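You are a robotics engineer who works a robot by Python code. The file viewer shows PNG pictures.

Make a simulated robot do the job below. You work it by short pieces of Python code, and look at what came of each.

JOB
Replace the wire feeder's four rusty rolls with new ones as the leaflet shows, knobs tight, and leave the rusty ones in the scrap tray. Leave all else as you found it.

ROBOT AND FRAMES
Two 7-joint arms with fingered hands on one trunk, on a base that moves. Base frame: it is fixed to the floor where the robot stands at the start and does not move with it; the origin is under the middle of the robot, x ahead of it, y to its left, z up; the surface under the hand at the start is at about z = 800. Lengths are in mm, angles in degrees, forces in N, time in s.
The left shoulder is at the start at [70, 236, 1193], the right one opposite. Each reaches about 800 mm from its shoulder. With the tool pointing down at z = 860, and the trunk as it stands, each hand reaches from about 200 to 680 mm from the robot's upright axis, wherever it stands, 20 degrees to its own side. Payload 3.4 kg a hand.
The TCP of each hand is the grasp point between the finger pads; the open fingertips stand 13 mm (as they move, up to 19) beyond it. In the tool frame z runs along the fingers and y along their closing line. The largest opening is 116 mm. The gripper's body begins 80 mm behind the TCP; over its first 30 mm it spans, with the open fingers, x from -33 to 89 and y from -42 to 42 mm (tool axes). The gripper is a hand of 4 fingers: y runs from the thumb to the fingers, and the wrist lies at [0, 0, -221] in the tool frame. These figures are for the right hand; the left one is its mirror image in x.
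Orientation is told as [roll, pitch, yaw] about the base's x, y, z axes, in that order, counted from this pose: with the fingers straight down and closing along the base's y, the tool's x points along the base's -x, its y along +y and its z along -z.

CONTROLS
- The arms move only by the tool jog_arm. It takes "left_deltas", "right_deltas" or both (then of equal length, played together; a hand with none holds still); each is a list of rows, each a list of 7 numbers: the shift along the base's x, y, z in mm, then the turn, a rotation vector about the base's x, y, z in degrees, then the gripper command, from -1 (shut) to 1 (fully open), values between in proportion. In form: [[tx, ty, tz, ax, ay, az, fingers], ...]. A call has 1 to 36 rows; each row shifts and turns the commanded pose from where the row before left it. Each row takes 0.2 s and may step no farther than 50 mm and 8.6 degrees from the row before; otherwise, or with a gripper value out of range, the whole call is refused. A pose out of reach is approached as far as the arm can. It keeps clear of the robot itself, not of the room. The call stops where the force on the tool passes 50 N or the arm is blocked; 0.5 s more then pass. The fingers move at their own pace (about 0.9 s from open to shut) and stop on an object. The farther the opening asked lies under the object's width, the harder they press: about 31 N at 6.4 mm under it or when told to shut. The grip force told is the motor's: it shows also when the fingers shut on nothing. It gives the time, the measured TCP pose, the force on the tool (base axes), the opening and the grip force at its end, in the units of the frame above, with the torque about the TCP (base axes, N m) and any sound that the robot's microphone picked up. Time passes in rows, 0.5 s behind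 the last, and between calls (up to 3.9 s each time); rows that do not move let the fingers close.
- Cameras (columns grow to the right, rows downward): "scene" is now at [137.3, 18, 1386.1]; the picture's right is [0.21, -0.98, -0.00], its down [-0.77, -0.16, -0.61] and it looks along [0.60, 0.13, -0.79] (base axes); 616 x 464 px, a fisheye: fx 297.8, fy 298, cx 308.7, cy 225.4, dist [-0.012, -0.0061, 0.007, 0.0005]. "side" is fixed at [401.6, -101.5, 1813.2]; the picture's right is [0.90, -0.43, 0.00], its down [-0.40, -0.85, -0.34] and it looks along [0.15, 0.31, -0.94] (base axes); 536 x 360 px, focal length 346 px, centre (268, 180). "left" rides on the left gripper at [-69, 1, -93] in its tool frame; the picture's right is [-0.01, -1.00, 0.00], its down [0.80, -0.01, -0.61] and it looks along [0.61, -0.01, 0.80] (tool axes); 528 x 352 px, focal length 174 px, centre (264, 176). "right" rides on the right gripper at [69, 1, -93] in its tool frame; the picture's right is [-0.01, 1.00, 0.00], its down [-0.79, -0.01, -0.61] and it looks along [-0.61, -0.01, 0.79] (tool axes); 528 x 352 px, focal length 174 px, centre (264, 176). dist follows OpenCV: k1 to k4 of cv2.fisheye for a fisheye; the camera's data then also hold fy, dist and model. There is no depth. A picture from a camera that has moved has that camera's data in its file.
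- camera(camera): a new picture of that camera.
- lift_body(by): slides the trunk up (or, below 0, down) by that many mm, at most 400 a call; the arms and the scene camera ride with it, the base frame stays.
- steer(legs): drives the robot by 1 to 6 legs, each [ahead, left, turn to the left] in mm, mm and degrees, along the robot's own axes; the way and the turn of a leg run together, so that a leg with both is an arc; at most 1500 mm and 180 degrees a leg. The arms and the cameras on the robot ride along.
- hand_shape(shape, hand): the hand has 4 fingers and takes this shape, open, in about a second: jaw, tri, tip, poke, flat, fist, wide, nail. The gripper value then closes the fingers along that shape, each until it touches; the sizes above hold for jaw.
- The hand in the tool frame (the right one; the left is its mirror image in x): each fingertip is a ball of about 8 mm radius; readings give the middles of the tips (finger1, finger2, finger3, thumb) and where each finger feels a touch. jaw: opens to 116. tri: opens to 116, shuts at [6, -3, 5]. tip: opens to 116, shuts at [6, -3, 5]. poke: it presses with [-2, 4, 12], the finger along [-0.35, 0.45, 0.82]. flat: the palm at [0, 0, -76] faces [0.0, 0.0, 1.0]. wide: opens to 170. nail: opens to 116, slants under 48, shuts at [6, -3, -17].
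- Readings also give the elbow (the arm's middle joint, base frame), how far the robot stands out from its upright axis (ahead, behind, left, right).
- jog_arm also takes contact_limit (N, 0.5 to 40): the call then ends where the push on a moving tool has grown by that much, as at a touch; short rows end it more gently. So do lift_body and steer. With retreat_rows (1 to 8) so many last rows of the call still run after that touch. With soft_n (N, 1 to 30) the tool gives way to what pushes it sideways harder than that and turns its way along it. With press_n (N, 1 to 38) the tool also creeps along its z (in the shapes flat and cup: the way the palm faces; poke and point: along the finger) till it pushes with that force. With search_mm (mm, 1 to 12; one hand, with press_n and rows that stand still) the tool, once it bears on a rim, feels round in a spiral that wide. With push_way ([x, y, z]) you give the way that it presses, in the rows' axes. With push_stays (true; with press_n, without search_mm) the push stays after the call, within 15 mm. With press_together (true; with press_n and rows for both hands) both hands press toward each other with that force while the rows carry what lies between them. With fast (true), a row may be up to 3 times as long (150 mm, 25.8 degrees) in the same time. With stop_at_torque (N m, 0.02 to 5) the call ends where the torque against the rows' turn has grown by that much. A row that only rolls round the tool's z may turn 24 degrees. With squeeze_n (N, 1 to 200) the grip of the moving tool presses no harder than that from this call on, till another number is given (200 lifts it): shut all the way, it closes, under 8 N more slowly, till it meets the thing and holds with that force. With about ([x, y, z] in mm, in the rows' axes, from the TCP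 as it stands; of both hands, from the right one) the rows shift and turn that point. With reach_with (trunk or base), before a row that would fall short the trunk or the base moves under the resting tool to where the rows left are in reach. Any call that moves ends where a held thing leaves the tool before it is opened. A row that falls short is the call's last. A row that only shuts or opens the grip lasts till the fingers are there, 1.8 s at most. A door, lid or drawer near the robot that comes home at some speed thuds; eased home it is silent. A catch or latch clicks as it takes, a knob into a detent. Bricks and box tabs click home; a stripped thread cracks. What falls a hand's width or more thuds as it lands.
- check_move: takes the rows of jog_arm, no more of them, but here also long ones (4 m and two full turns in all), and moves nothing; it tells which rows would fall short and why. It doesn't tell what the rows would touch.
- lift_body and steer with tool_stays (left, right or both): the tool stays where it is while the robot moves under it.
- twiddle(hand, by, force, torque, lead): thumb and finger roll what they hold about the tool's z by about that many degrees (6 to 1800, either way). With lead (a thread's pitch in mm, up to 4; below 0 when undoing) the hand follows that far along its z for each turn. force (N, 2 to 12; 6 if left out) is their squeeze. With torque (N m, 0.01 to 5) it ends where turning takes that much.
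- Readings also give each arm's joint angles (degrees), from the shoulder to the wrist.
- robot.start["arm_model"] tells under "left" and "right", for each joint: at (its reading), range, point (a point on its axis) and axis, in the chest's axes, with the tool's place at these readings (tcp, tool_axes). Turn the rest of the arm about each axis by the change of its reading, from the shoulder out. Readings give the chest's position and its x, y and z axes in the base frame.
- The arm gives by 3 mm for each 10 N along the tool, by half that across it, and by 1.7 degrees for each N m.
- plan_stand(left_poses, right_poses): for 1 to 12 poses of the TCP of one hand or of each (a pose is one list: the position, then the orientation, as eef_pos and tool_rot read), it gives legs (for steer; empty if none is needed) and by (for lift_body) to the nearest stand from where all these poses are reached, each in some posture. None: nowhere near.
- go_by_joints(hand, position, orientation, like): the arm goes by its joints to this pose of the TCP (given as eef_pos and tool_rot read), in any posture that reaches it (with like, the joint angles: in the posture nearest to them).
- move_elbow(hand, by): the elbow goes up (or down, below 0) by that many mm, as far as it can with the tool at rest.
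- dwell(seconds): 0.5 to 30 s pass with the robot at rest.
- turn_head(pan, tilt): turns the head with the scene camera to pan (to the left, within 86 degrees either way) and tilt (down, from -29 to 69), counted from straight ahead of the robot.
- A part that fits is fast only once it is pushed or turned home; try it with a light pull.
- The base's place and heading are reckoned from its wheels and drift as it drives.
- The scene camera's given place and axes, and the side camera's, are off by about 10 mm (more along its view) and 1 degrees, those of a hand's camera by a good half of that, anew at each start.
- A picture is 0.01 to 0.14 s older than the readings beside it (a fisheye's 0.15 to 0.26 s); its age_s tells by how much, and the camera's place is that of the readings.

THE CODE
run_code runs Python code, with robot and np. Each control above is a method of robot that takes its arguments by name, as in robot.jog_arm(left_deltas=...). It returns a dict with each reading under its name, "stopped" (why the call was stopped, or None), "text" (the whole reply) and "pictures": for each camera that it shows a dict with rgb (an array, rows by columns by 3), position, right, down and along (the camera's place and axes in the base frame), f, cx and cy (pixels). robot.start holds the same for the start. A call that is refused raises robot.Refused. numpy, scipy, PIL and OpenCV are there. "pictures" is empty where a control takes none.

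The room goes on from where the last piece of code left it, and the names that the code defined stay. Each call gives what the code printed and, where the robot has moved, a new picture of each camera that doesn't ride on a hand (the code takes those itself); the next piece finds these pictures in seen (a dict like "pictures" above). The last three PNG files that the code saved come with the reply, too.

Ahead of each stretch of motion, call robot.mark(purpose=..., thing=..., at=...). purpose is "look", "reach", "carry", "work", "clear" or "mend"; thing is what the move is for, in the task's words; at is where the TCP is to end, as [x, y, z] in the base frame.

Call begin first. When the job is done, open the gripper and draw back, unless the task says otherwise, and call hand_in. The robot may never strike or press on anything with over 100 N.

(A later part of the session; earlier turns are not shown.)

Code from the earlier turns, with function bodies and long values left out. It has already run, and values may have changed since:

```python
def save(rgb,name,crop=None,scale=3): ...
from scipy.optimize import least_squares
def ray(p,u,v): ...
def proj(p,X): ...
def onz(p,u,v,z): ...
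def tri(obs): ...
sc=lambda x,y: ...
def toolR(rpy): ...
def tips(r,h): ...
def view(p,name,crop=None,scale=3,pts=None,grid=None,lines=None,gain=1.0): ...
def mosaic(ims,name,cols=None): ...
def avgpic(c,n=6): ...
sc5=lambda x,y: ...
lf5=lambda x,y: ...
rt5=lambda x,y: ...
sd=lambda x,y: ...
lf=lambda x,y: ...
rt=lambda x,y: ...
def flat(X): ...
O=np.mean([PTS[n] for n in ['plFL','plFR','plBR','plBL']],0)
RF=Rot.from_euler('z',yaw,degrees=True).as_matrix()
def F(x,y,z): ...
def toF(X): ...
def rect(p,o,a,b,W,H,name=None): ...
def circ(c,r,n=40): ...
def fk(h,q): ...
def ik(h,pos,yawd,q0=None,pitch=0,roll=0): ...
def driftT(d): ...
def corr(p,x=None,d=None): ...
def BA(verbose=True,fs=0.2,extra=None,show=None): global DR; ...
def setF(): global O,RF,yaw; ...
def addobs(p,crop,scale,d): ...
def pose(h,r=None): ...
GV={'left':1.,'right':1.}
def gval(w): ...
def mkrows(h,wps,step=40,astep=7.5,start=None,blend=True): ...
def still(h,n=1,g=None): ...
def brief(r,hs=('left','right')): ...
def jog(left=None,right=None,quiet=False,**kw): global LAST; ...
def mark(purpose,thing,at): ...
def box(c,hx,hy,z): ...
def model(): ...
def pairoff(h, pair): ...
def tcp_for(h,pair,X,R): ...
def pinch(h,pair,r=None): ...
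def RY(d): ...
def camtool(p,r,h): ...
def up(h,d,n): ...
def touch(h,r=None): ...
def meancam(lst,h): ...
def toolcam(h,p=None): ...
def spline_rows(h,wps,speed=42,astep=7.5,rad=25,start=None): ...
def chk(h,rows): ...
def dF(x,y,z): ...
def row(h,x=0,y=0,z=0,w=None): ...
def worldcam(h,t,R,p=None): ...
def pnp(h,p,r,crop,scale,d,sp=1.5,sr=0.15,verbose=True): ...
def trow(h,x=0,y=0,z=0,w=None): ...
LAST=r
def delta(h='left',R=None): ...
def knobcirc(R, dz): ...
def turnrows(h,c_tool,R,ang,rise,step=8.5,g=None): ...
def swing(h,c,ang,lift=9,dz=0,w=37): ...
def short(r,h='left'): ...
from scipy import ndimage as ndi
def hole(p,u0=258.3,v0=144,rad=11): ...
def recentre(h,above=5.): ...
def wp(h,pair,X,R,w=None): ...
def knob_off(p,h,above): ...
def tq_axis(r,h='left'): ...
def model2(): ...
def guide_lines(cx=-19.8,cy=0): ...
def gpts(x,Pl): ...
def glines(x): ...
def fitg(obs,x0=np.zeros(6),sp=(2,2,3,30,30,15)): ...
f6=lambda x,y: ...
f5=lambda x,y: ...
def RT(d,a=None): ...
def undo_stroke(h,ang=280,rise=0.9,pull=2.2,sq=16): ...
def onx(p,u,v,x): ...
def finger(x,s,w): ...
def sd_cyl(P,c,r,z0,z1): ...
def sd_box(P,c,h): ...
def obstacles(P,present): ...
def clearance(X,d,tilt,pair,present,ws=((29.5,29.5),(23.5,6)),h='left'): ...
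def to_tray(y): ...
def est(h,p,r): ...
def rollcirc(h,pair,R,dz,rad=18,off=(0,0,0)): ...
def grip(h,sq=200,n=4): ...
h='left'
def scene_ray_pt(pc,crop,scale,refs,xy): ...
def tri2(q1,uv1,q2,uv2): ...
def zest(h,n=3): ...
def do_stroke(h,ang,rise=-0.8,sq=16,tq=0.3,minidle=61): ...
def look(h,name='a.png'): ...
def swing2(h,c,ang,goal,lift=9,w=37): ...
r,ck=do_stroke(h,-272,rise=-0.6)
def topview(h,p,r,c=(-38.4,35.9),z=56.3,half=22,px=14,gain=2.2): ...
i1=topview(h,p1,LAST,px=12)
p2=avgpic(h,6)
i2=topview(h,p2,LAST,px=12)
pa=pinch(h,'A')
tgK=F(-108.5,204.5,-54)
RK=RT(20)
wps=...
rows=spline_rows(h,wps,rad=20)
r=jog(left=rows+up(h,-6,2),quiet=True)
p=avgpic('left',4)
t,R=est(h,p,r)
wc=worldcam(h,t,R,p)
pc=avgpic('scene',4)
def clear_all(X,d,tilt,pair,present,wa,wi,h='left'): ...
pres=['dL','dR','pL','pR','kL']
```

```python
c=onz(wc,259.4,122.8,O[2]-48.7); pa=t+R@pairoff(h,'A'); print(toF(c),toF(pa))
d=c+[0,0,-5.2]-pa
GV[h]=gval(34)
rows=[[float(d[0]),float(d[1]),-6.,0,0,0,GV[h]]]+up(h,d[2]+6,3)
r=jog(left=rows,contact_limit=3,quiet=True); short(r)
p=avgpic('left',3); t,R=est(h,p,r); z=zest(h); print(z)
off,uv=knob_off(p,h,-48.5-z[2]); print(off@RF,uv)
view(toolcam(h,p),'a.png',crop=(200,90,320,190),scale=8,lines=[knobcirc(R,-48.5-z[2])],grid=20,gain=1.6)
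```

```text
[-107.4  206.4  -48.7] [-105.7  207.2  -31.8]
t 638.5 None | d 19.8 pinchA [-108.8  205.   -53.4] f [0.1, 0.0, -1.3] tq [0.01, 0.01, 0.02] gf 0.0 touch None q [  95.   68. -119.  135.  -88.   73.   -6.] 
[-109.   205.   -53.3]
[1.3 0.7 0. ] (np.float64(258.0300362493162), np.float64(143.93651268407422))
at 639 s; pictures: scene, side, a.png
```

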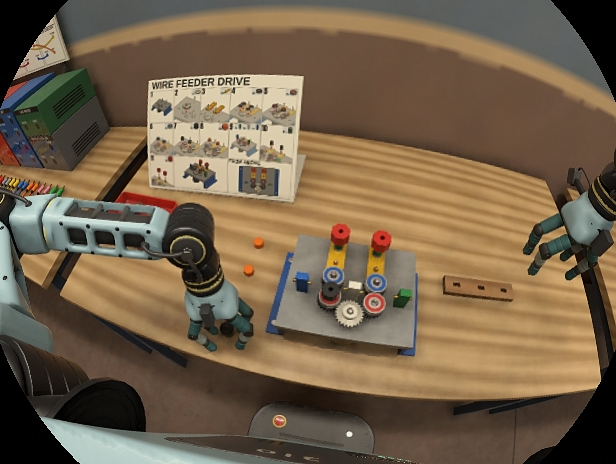

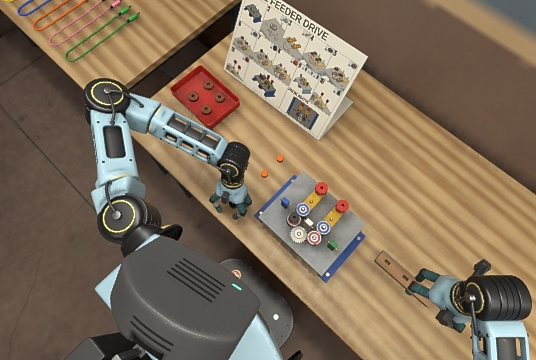

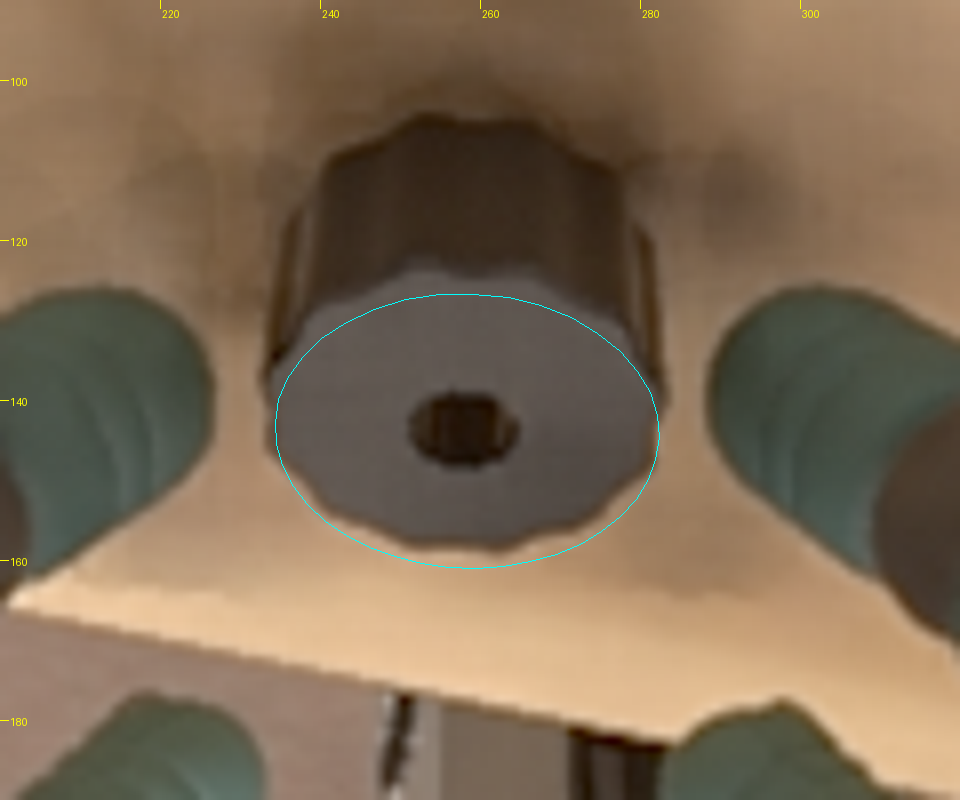

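```python
r=jog(left=[row(h,1.4,0.7,0)],quiet=True)
r=grip(h,16); short(r); print(r['left_fingertips'], zest(h))
p0=avgpic('left',3); im0=view(toolcam(h,p0),None,crop=(220,95,300,175),scale=6,lines=[knobcirc(pose(h)[1],5)],gain=1.6)
pa=pinch(h,'A'); RS=RT(118)
mark('carry','black knob',tcp_for(h,'A',F(-38.4,-35.8,55),RS))
r=jog(left=up(h,14,2),quiet=True); short(r)
assert r['stopped'] is None and r['left_touch'][0] and r['left_touch'][3]
wps=[wp(h,'A',F(-105,200,100),RT(50)),wp(h,'A',F(-38.4,-35.8,102),RS),wp(h,'A',F(-38.4,-35.8,72),RS)]
rows=spline_rows(h,wps,rad=20,speed=36)
assert chk(h,rows)
r=jog(left=rows+up(h,-6,3),quiet=True); short(r)
p=avgpic('left',5); t,R=est(h,p,r); wc=worldcam(h,t,R,p)
im1=view(toolcam(h,p),None,crop=(220,95,300,175),scale=6,lines=[knobcirc(R,5)],gain=1.6)
mosaic([im0,im1],'c.png',2)
view(wc,'a.png',crop=(100,0,480,250),scale=3,lines=model2(),grid=20,gain=1.3)
pc=avgpic('scene',4); view(corr(pc),'b.png',crop=(310,240,410,335),scale=10,gain=1.3)
```

```text
t 641.0 None | d 19.8 pinchA [-107.8  204.6  -52.1] f [0.18, 0.0, 0.27] tq [-0.03, 0.04, -0.02] gf 15.7 touch [[-19.0, 15.6, 4.7], None, None, [-17.7, -12.0, 4.2]] q [  95.   68. -119.  134.  -88.   73.   -7.] 
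[[-19.0, 21.0, 3.8], [19.2, 5.5, 3.8], [18.5, -6.5, 3.3], [-18.6, -18.5, 2.9]] [-108.1  203.7  -54.4]
t 642.0 None | d 19.8 pinchA [-107.2  206.8  -37. ] f [1.1, 0.5, -0.4] tq [0.02, 0.03, -0.01] gf 15.9 touch [[-18.8, 16.2, 3.5], None, None, [-17.9, -12.2, 4.2]] q [  96.   69. -117.  136.  -85.   75.   -6.] 
15 rows: every row is in reach
t 646.5 None | d 118.1 pinchA [-38.3 -36.4  65.7] f [-0.5, 0.0, -1.1] tq [0.0, 0.03, -0.02] gf 16.4 touch [[-18.2, 14.9, 4.6], None, None, [-18.0, -12.1, 3.9]] q [ 117.   19. -110.  120.  -84.   54.  127.]
at 647 s; pictures: scene, side, c.png, a.png, b.png
```

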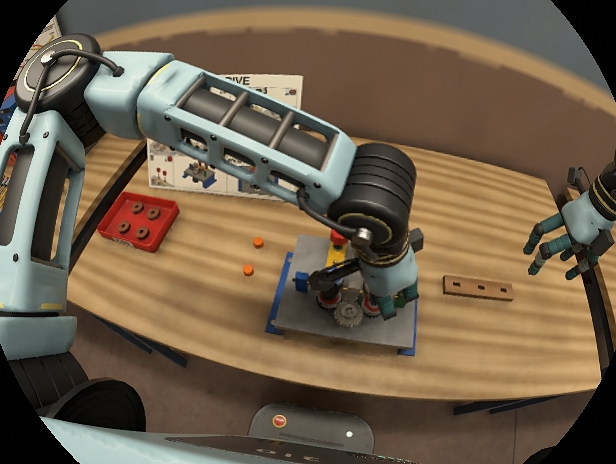

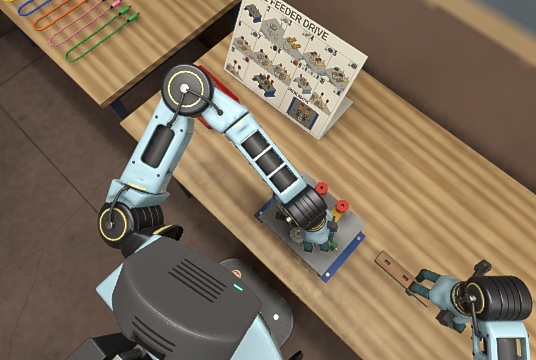

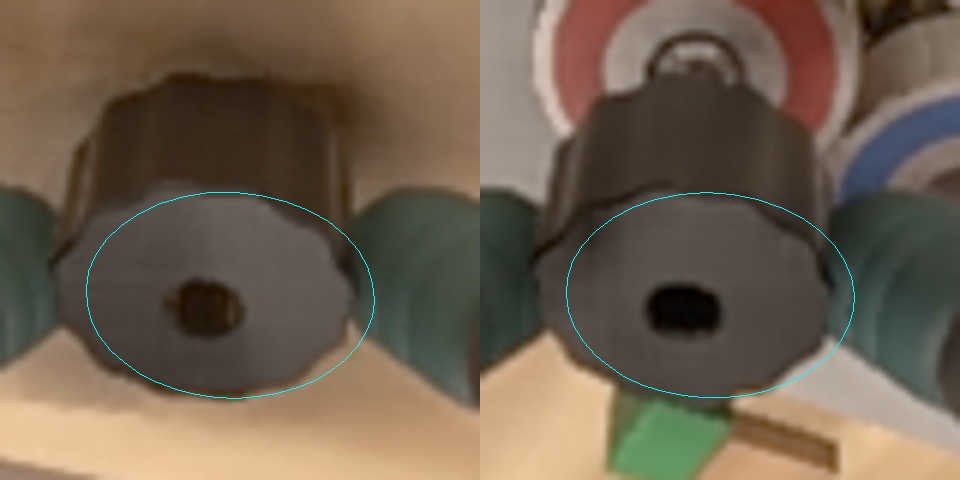

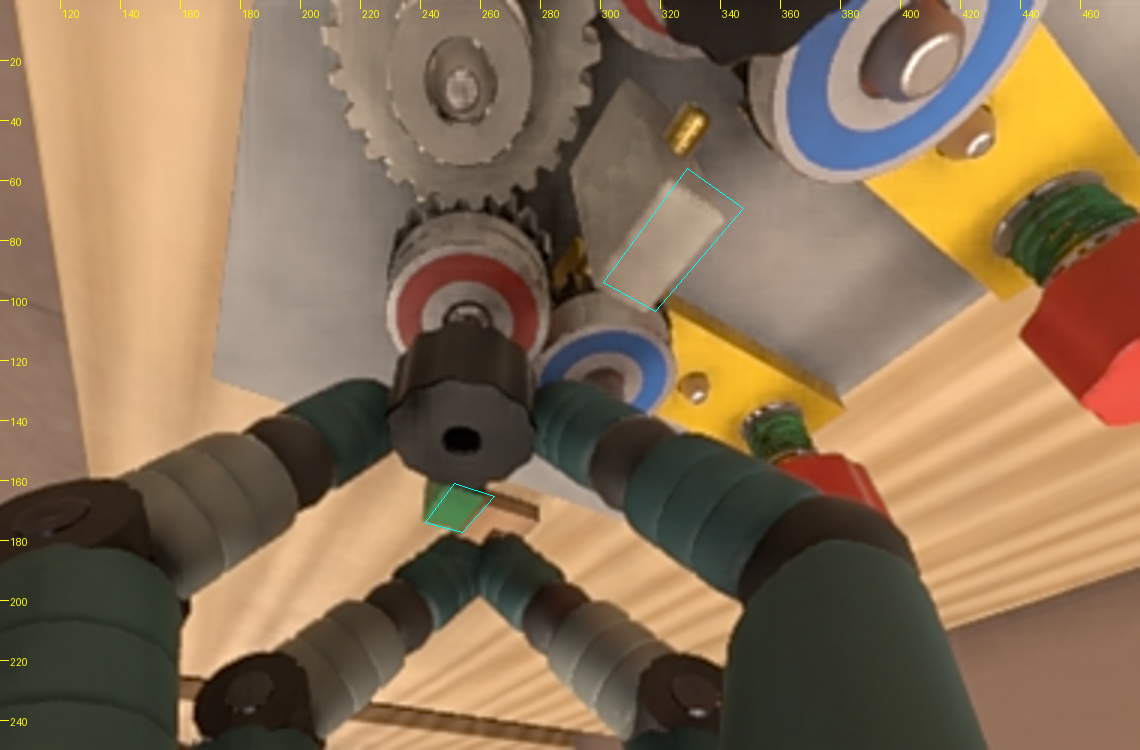

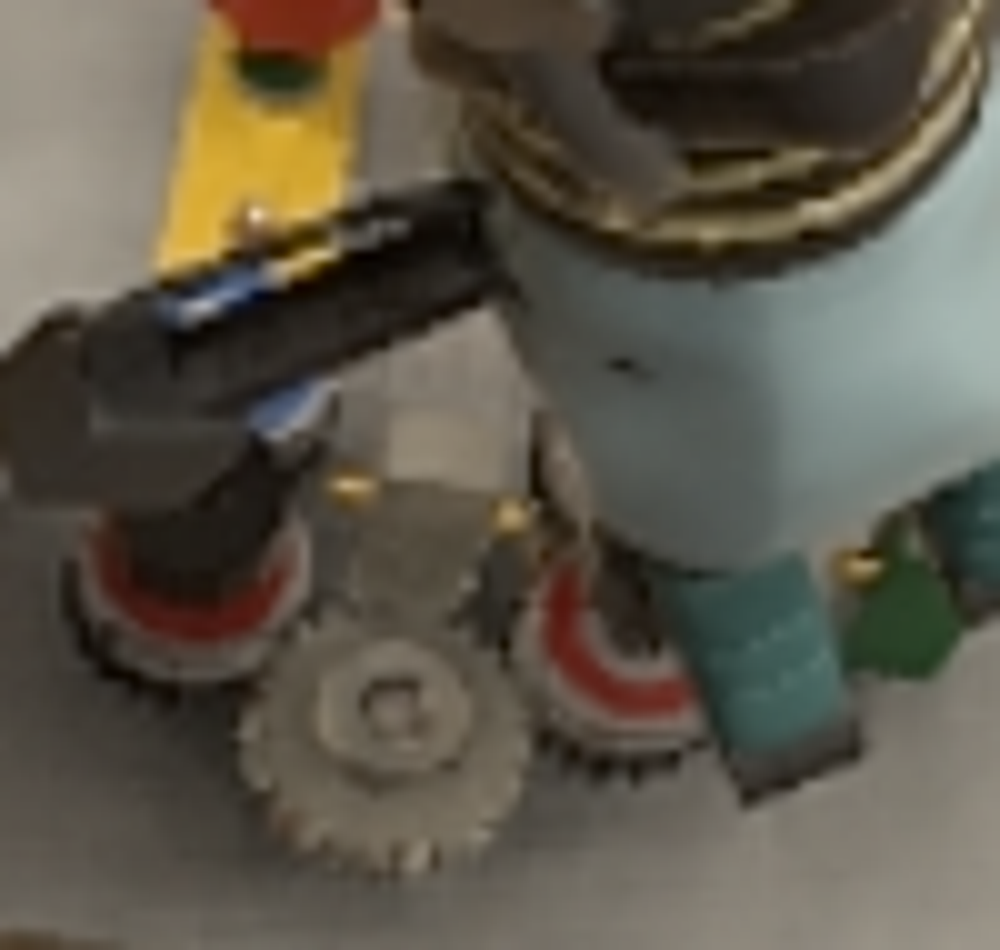

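```python
t,R=pnp(h,p,r,(100,0),3,{'gear':(461,84),(-38.5,-35.8,34.3):(467,321),'axL':(931,65),'pinL':(979,144),'pinR':(697,395),(-94.2,-114.4,0):(213,378),(-25.8,-92.7,48.2):(424,520),(-25.8,9.8,0):(627,77)},sr=0.3)
wc=worldcam(h,t,R,p); pa=t+R@pairoff(h,'A'); print(toF(pa))
for dz in (4,5,6,7):
    print(dz,toF(onz(wc,253.9,146.6,pa[2]+dz)))
print('roll',toF(onz(wc,100+467/3,321/3,O[2]+34.3)))
k=onz(wc,253.9,146.6,pa[2]+6)
view(wc,'a.png',crop=(215,75,295,170),scale=9,lines=[circ(k,13.5),circ(k-[0,0,15.5],13.5),circ(k,3.3),circ(F(-38.5,-35.8,34.3),15.5),circ(F(-38.5,-35.8,34.3),5.5)],gain=2.2)
```

```text
read [-29.1 -51.   75.1] cam [-30.1 -51.1  73.7] pnp [-28.9 -49.1  75.2] rot [0.05, 17.91, 138.57] res [0.7, 0.1, 0.6, 0.8, -1.0, -0.0, 0.0, -0.5, 0.3, 0.4, -0.3, -0.1, -0.8, 0.6, 0.2, -1.6]
[-36.8 -34.4  64.6]
4 [-38.5 -36.8  68.6]
5 [-38.9 -35.9  69.6]
6 [-39.3 -34.9  70.6]
7 [-39.7 -34.   71.6]
roll [-39.1 -35.4  34.3]
at 647 s; pictures: a.png
```

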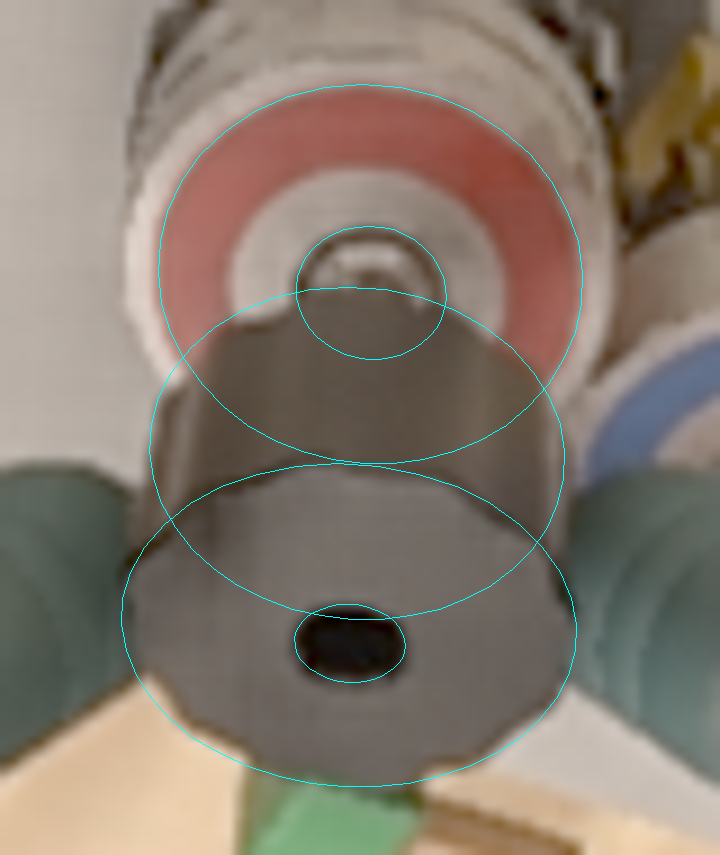

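```python
ck=R.T@(k-[0,0,6]-t); print(ck)
r=jog(left=[row(h,0.4,-0.6,-1.5)]+up(h,-12,8),contact_limit=3,quiet=True); short(r)
p=avgpic('left',5); t,R=est(h,p,r); wc=worldcam(h,t,R,p); print(zest(h))
view(wc,'a.png',crop=(100,0,480,250),scale=3,grid=20,gain=1.3)
view(toolcam(h,p),'b.png',crop=(215,75,295,170),scale=9,gain=2.2)
```

```text
[-19.9   2.4   4.8]
t 648.9 stopped in row 9 (left hand): the force on the tool changed by as much as was asked; the commanded pose now lies on the row's line, as far along as the tool got | d 118.0 pinchA [-38.6 -36.5  55. ] f [2.5, -1.7, -0.7] tq [-0.02, 0.0, 0.01] gf 15.9 touch [[-18.8, 14.8, 4.2], None, None, [-17.4, -11.3, 4.2]] q [ 116.   18. -112.  120.  -85.   53.  128.] 
[-36.1 -36.9  53.8]
at 649 s; pictures: scene, side, a.png, b.png
```

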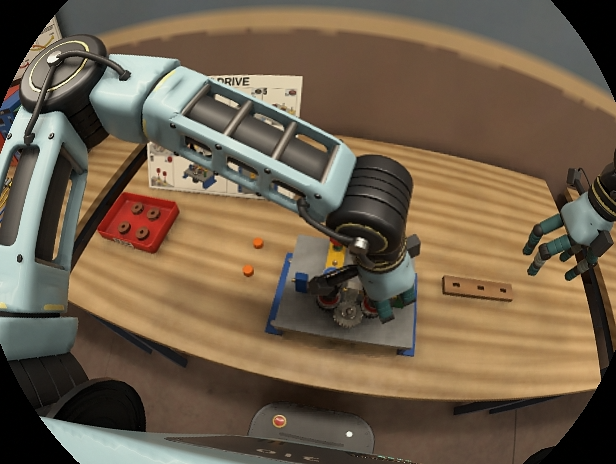

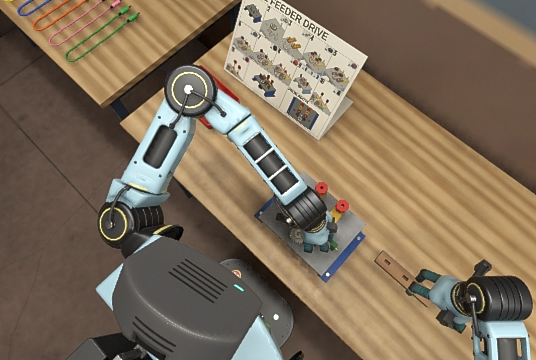

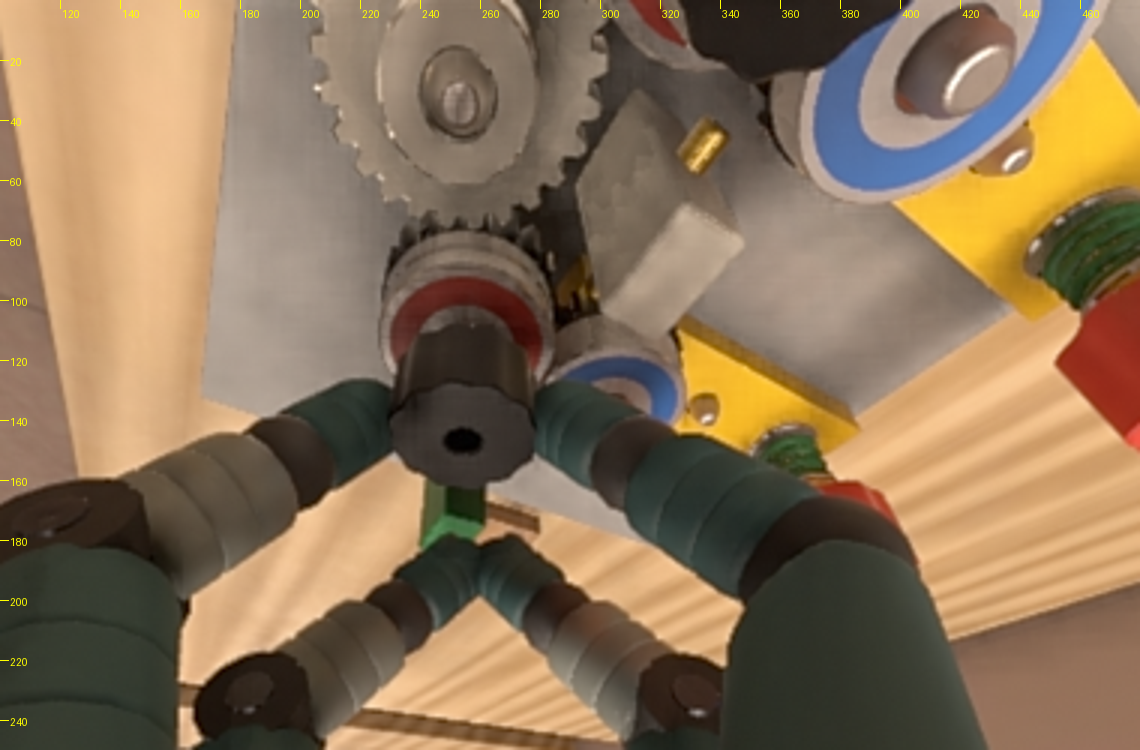

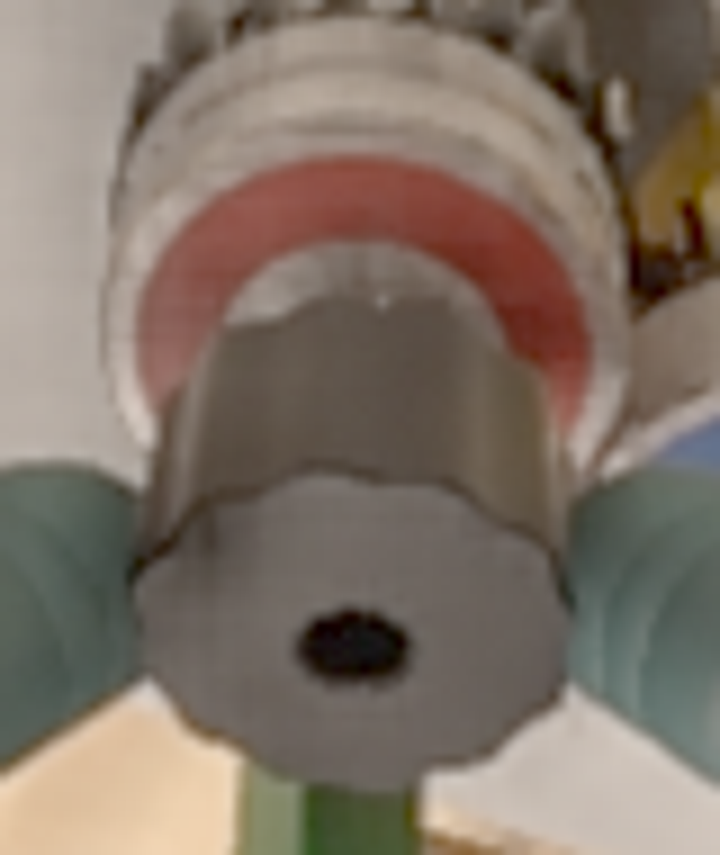

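```python
mark('work','black knob',pose(h)[0])
ck=np.array([-19.2,2.1,4.6])
rows=turnrows(h,ck,pose(h)[1],-110,0); rows[0][0]+=0.8; rows[0][1]-=0.55
r=jog(left=rows,press_n=3,push_way=[0,0,-1],stop_at_torque=0.3,quiet=True); short(r); z=zest(h); print(z)
assert r['stopped'] is None and z[2]>51.8
rows=turnrows(h,ck,pose(h)[1],-168,-0.2)
for k_ in range(1,6): rows[-k_][2]+=2.6/5
r=jog(left=rows+still(h,3),stop_at_torque=0.3,quiet=True); short(r); print(tq_axis(r),zest(h))
look(h,'a.png')
```

```text
t 652.1 None | d 8.2 pinchA [-40.5 -37.5  55.6] f [-1.9, 1.7, 1.2] tq [0.02, -0.04, 0.11] gf 15.5 touch [[-19.4, 15.0, 4.3], None, None, [-18.2, -12.1, 4.3]] q [ 98.  13. -97.  98. -65.  83.   1.] 
[-40.  -38.5  53. ]
t 656.8 None | d -159.5 pinchA [-38.9 -38.9  53.9] f [2.77, 0.74, -1.28] tq [0.03, -0.07, 0.06] gf 15.8 touch [[-19.5, 15.5, 3.4], None, None, [-17.9, -12.1, 4.4]] q [ 101.    8.  -98.  113.  -97.   90. -144.] 
0.03920114533691409 [-39.4 -36.1  52.4]
at 657 s; pictures: scene, side, a.png
```

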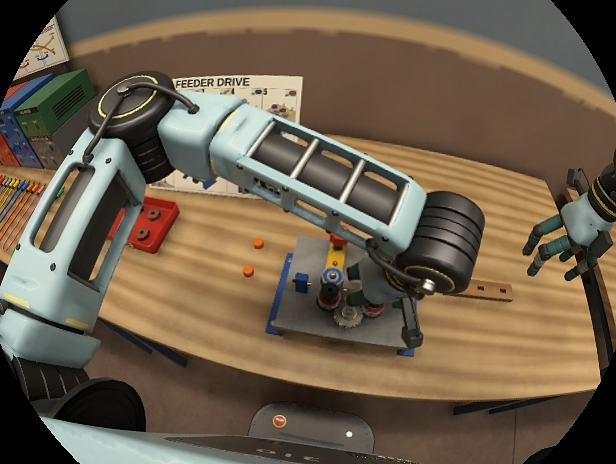

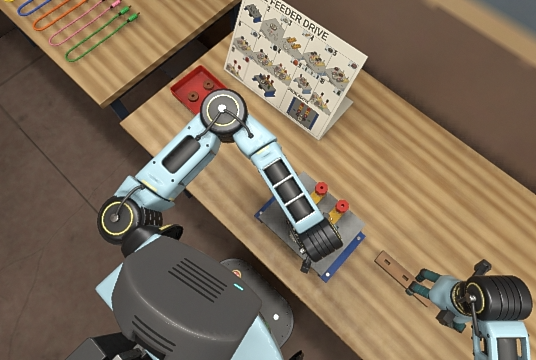

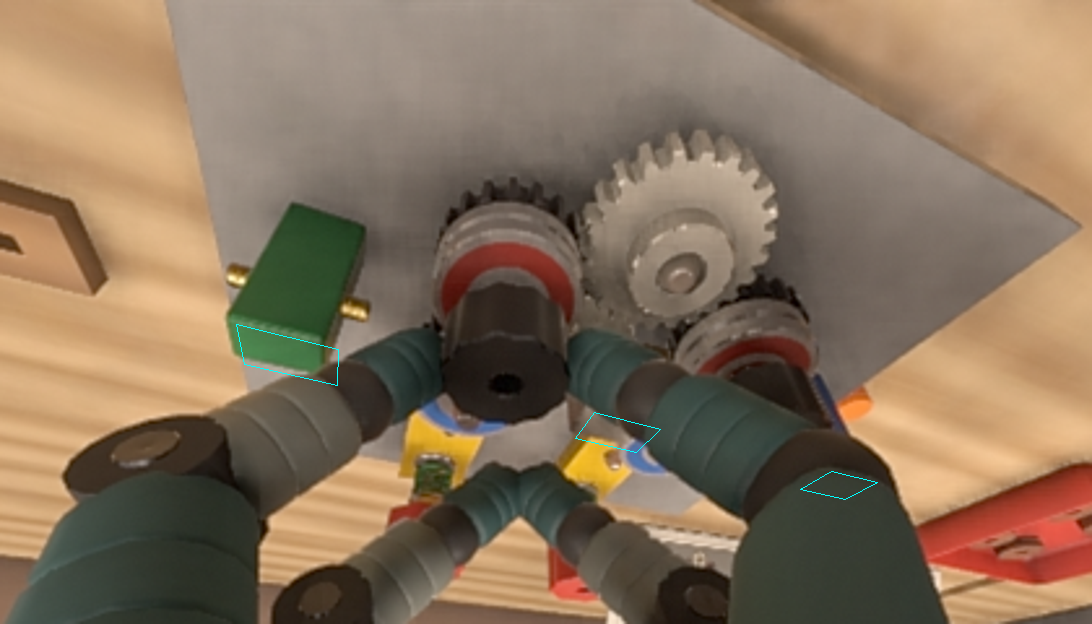

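```python
ims=[]; cA=pairoff(h,'A')*[1,1,0]+[0,0,4.5]
for top,zg in ((59.5,54.6),(58.8,54.2)):
    r=swing2(h,cA,118-delta(h),(-38.8,-37.0,zg)); short(r); z=zest(h); print(z)
    ok=recentre(h,top-z[2]); assert ok
    ims.append(look(h,None))
    r,ck=do_stroke(h,-278)
    if r['stopped']: break
mosaic(ims,'a.png',1)
```

```text
t 662.5 None | d 117.6 pinchA [-38.4 -36.6  54.1] f [-0.9, 0.5, 0.7] tq [-0.04, 0.01, -0.01] gf 0.0 touch None q [ 117.   18. -111.  120.  -84.   53.  127.] 
[-38.7 -36.7  53.6]
   off [-1.3  0.2  0. ] [256.3 146.3]
   grip [[-18.1, 13.4, 5.0], None, None, [-19.3, -13.7, 4.3]] idle z [np.float64(69.6), np.float64(69.5)] z [-38.4 -36.8  55.2]
t 672.6 None | d -160.4 pinchA [-39.6 -38.1  55.4] f [3.27, 0.89, -0.07] tq [0.02, -0.06, 0.04] gf 16.0 touch [[-18.7, 13.0, 3.4], None, None, [-19.1, -14.0, 3.8]] q [ 101.    8.  -98.  113.  -97.   90. -145.] 
   tq axis 0.016 z [-39.8 -37.8  54.5]
t 678.4 None | d 118.1 pinchA [-39.5 -37.8  54.1] f [0.5, -0.1, 0.1] tq [0.0, -0.01, 0.01] gf 0.0 touch None q [ 120.   17. -114.  120.  -83.   50.  128.] 
[-40.1 -37.3  53.8]
   off [-0.   0.1  0. ] [258.4 146. ]
   grip [[-18.0, 13.2, 4.8], None, None, [-18.9, -13.6, 4.0]] idle z [np.float64(65.8), np.float64(66.4)] z [-40.  -37.6  53.3]
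t 687.6 None | d -159.8 pinchA [-38.3 -38.4  53.8] f [2.56, -0.64, -0.22] tq [-0.03, -0.1, 0.04] gf 15.9 touch [[-19.3, 15.3, 4.0], None, None, [-18.8, -12.7, 3.7]] q [ 103.    8.  -99.  113.  -96.   90. -145.] 
   tq axis 0.004 z [-38.2 -36.9  52.7]
at 688 s; pictures: scene, side, a.png
```

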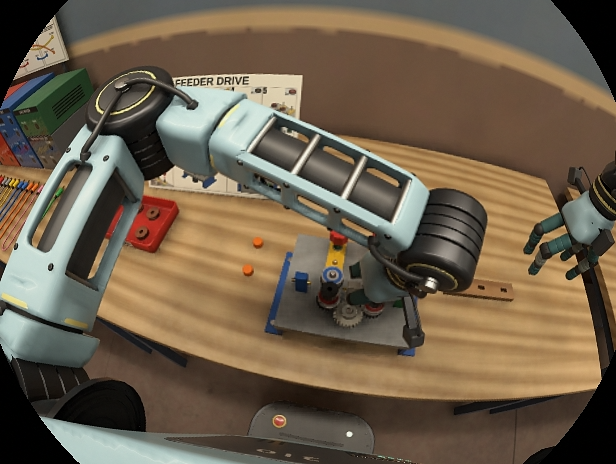

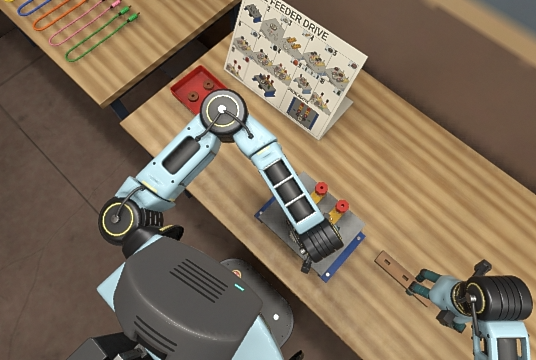

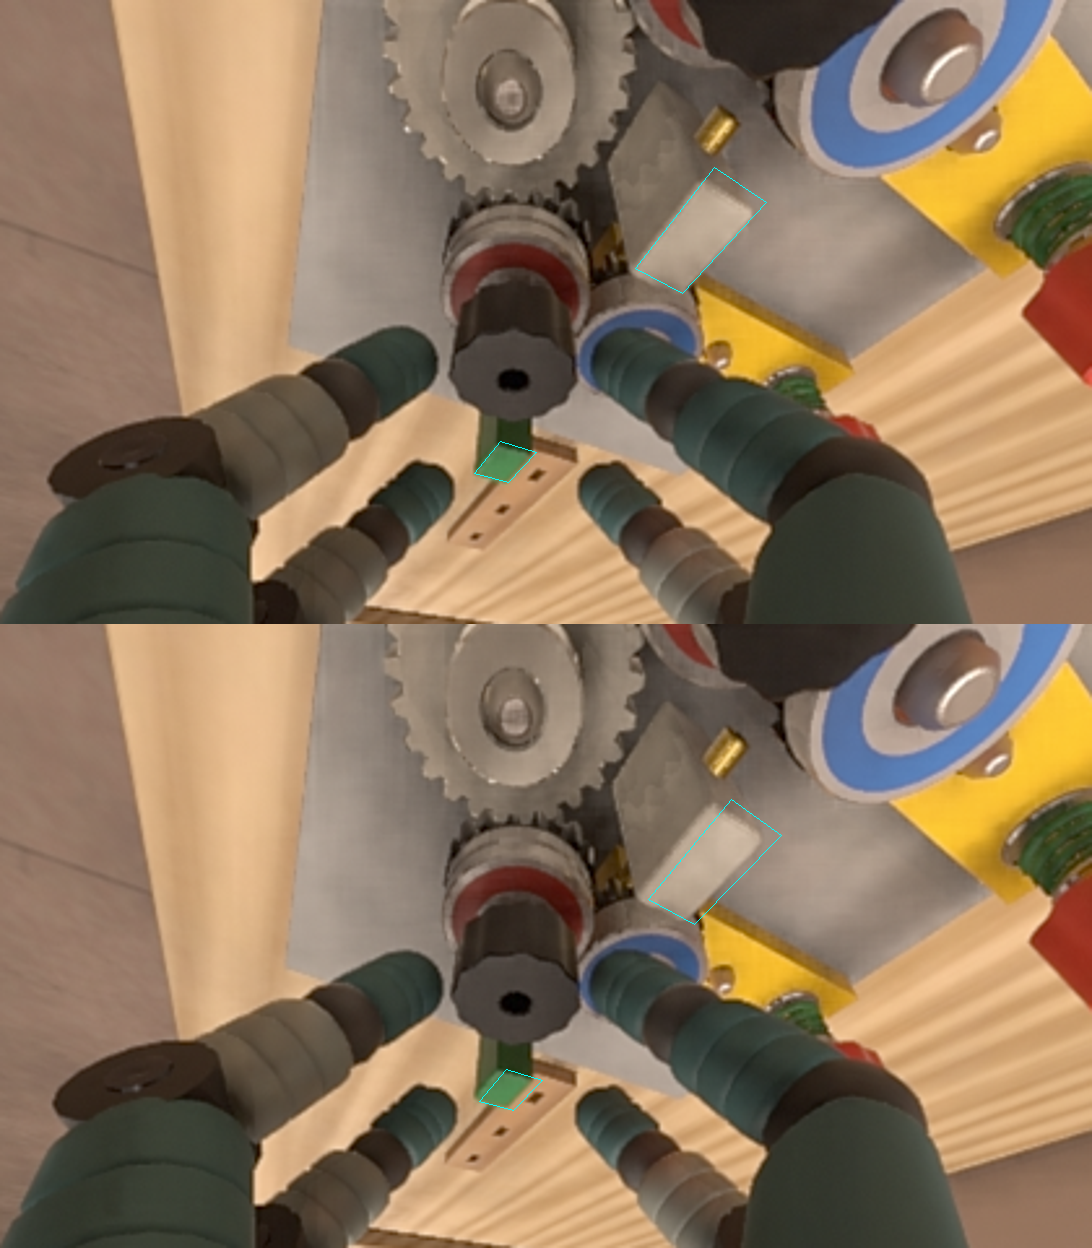

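```python
def knob_top(h,p,r,cF):
    t,R=est(h,p,r); wc=worldcam(h,t,R,p)
    a=np.asarray(p['rgb'],float); red=(a[...,0]-0.5*(a[...,1]+a[...,2]))/(a.sum(2)/3+10)
    c=F(cF[0],cF[1],34.3); camdir=(wc['position']-c)*[1,1,0]; a0=np.arctan2(camdir[1],camdir[0]); P=[]
    for an in np.radians(np.arange(-85,86,5))+a0:
        rr=np.arange(12,21,0.1); X=c+np.outer(rr,[np.cos(an),np.sin(an),0]); uv=proj(wc,X)-0.5
        v=ndi.map_coordinates(red,[uv[:,1],uv[:,0]],order=1); gq=-np.gradient(ndi.gaussian_filter1d(v,3)); i=gq.argmax(); P.append(X[i,:2])
    P=np.array(P); s=least_squares(lambda x:np.linalg.norm(P-x[:2],axis=1)-x[2],[c[0],c[1],15.5],loss='soft_l1',f_scale=0.2).x
    s2=least_squares(lambda x:np.linalg.norm(P-x,axis=1)-15.5,c[:2],loss='soft_l1',f_scale=0.2).x
    u,v=hole(p,*proj(wc,t+R@pairoff(h,'A')+[0,0,4.5])); zs=np.arange(50,68,0.05)
    dd=[np.linalg.norm(onz(wc,u,v,O[2]+z)[:2]-s2) for z in zs]; i=int(np.argmin(dd))
    print('   knob top',round(zs[i],2),'miss',round(dd[i],2),'ring r',round(s[2],2)); return zs[i]
r=swing2(h,cA,118-delta(h),(-39.2,-37.2,54.0)); short(r); z=zest(h); print(z)
p=avgpic(h,4); top=knob_top(h,p,r,(-38.5,-35.8))
ok=recentre(h,top-z[2]); assert ok
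look(h,'a.png')
r,ck=do_stroke(h,-278)
```

```text
t 693.4 None | d 118.1 pinchA [-37.  -38.9  53.4] f [0.1, -0.2, -0.4] tq [0.0, 0.0, 0.03] gf 0.1 touch None q [ 122.   15. -116.  120.  -81.   48.  128.] 
[-37.2 -38.9  52.7]
   knob top 58.2 miss 0.2 ring r 15.51
   off [-1.4  1.6  0. ] [257.4 144.1]
   grip [[-18.8, 14.4, 3.9], None, None, [-19.1, -12.8, 5.2]] idle z [np.float64(65.4), np.float64(65.1)] z [-38.5 -38.1  52. ]
t 703.5 None | d -159.4 pinchA [-37.4 -37.   53.3] f [0.11, 1.71, 0.17] tq [0.03, -0.03, 0.02] gf 7.1 touch [[-18.2, 13.9, 4.1], None, None, [-18.2, -13.4, 5.0]] q [ 103.    8.  -99.  113.  -96.   89. -144.] 
   tq axis 0.04 z [-38.  -36.3  52.4]
at 703 s; pictures: scene, side, a.png
```

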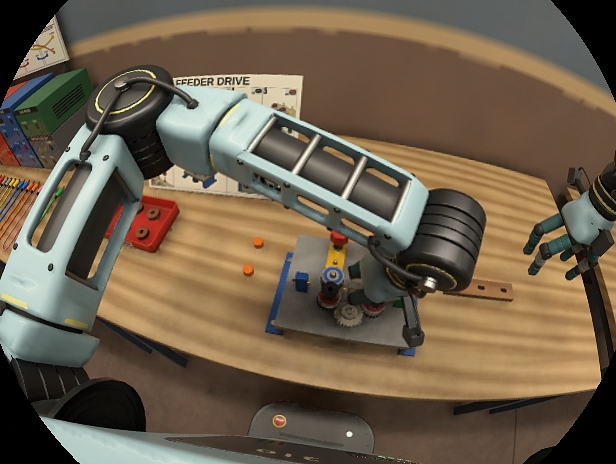

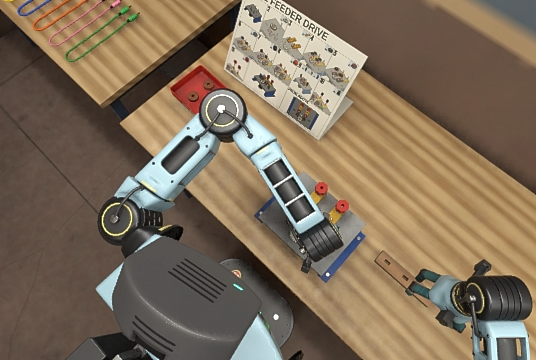

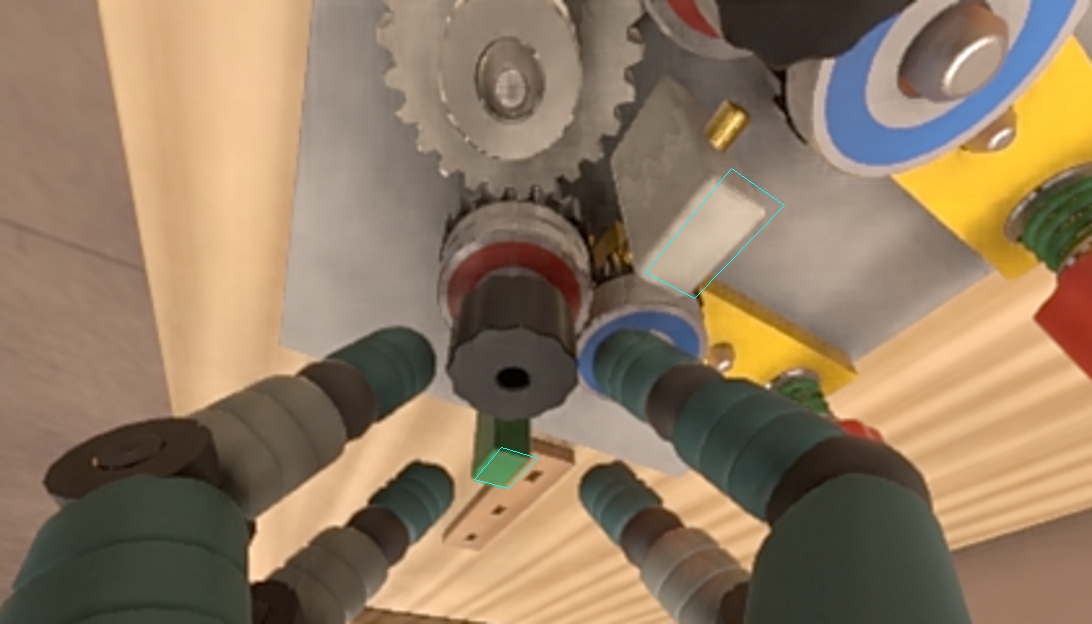

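```python
r=swing2(h,cA,118-delta(h),(-38.8,-37.0,54.0)); short(r); z=zest(h); print(z)
p=avgpic(h,4); top=knob_top(h,p,r,(-38.5,-35.8))
ok=recentre(h,top-z[2]); assert ok
look(h,'a.png')
r,ck=do_stroke(h,-278)
```

```text
t 709.4 None | d 117.6 pinchA [-41.1 -37.3  54.9] f [0.1, 0.2, 0.3] tq [0.02, 0.0, -0.01] gf 0.0 touch None q [ 124.   15. -117.  121.  -79.   45.  126.] 
[-40.4 -37.3  54.6]
   knob top 57.4 miss 0.25 ring r 15.61
   off [ 1.6 -0.9  0. ] [260.5 145.2]
   grip [[-17.7, 12.1, 4.8], None, None, [-18.7, -13.4, 3.9]] idle z [np.float64(66.5), np.float64(65.6)] z [-39.3 -37.5  53.2]
t 719.0 None | d -160.4 pinchA [-39.  -35.9  53.9] f [-0.29, 2.07, -0.14] tq [0.03, 0.0, -0.02] gf 15.9 touch [[-18.3, 12.2, 5.3], None, None, [-19.1, -14.7, 4.3]] q [ 104.    7. -100.  112.  -95.   88. -145.] 
   tq axis 0.01 z [-38.7 -36.7  52.8]
at 719 s; pictures: scene, side, a.png
```

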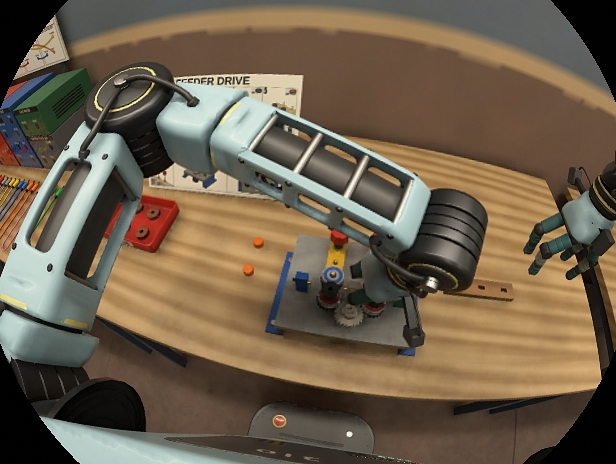

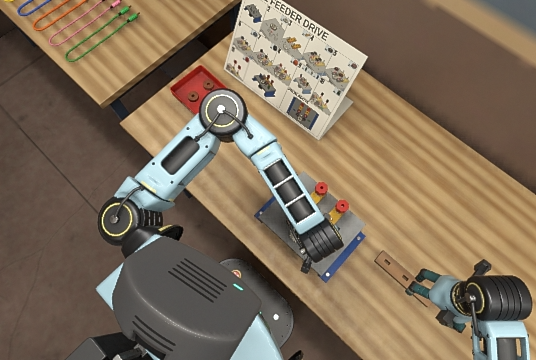

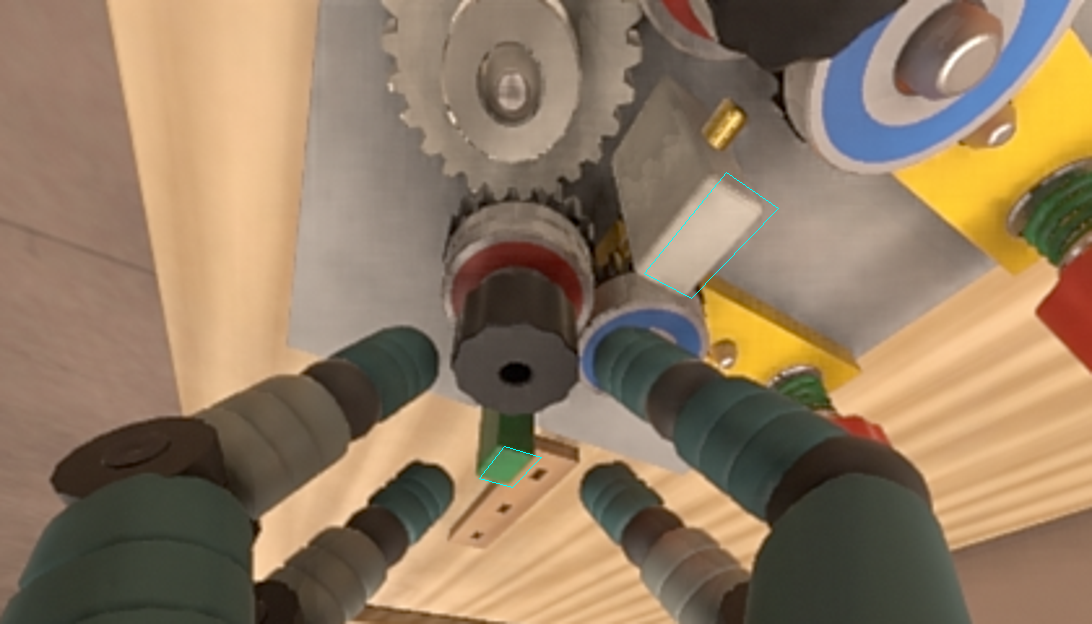

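```python
r=swing2(h,cA,118-delta(h),(-38.6,-37.2,53.8)); short(r); z=zest(h); print(z)
p=avgpic(h,4); top=knob_top(h,p,r,(-38.5,-35.8))
ok=recentre(h,top-z[2]); assert ok
r,ck=do_stroke(h,-278,rise=-0.5,tq=0.22)
look(h,'a.png')
```

```text
t 724.8 None | d 118.1 pinchA [-38.4 -35.6  54.5] f [-0.4, 0.2, -0.5] tq [-0.04, 0.01, 0.02] gf 0.0 touch None q [ 125.   14. -118.  120.  -79.   44.  127.] 
[-38.6 -35.3  53.6]
   knob top 56.25 miss 0.17 ring r 15.42
   off [-0.6 -1.6  0. ] [256.3 144.5]
   grip [[-18.2, 13.7, 3.3], None, None, [-19.2, -13.1, 4.6]] idle z [np.float64(66.4), np.float64(66.0)] z [-38.  -37.1  52.8]
t 730.8 stopped in row 12 (left hand): the torque grew by the amount asked; the commanded pose is now the measured one | d 26.4 pinchA [-39.6 -36.9  54.3] f [2.0, 0.3, 0.0] tq [0.01, -0.03, 0.19] gf 15.9 touch [[-19.4, 14.8, 4.3], None, None, [-19.0, -13.2, 4.1]] q [ 103.   15. -103.  102.  -61.   73.   16.] 
   tq axis 0.211 z [-39.  -38.1  53.1]
at 731 s; pictures: scene, side, a.png
```

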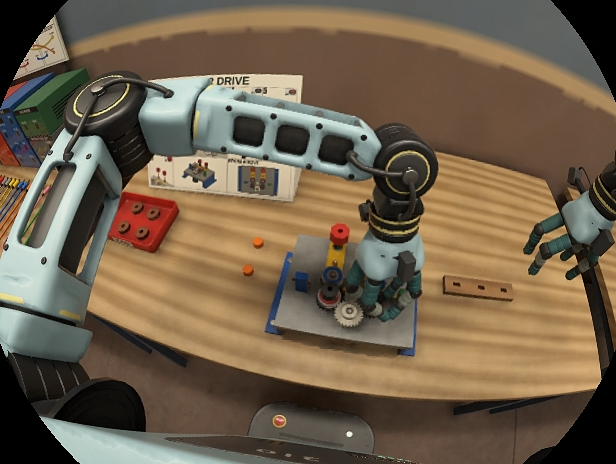

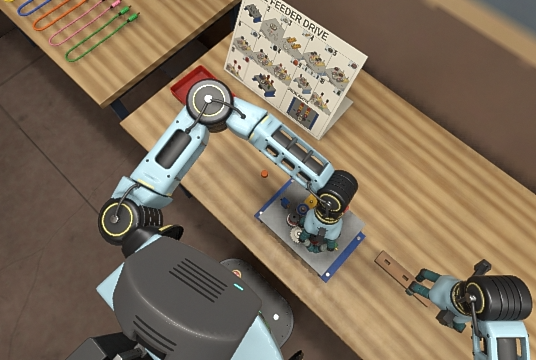

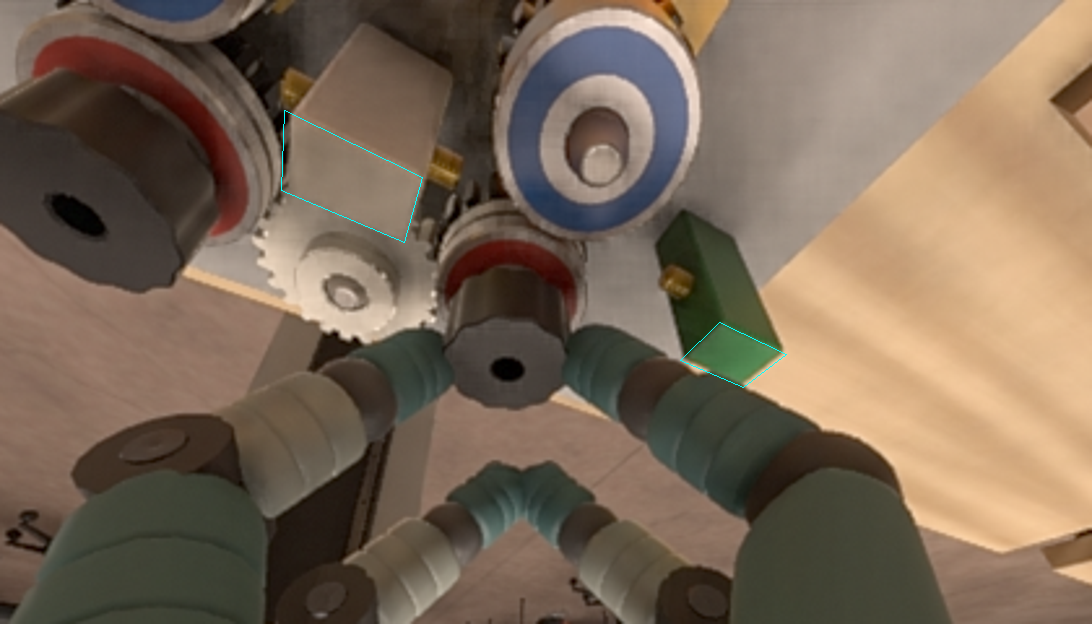

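```python
p0=avgpic(h,6); i0=topview(h,p0,LAST,px=12)
r=grip(h,200,2); short(r)
rows=turnrows(h,ck,pose(h)[1],-18,0,step=2.0)
r=jog(left=rows+still(h,3),stop_at_torque=0.33,quiet=True); short(r); print(tq_axis(r), r['left_fingertips'])
p2=avgpic(h,6); i2=topview(h,p2,LAST,px=12); knob_top(h,p2,r,(-38.5,-35.8))
mosaic([i0,i2],'a.png',2); look(h,'b.png')
```

```text
t 731.8 None | d 26.5 pinchA [-39.6 -36.9  54.3] f [2.19, 0.55, 0.16] tq [0.0, 0.0, 0.22] gf 30.6 touch [[-19.5, 14.9, 3.6], None, None, [-19.1, -12.8, 3.3]] q [ 104.   15. -103.  102.  -61.   73.   17.] 
t 735.7 None | d 8.6 pinchA [-42.5 -38.5  54.7] f [-10.37, -3.71, -0.01] tq [-0.05, 0.16, 0.45] gf 31.1 touch [[-20.3, 15.1, 4.2], None, None, [-19.8, -11.4, 3.5]] q [ 101.   12. -101.   98.  -61.   80.   -0.] 
0.4202081944557488 [[-18.9, 19.0, 4.5], [18.9, 2.6, 4.0], [19.2, -5.5, 4.6], [-19.4, -15.4, 3.0]]
   knob top 56.6 miss 0.27 ring r 15.6
at 736 s; pictures: scene, side, a.png, b.png
```

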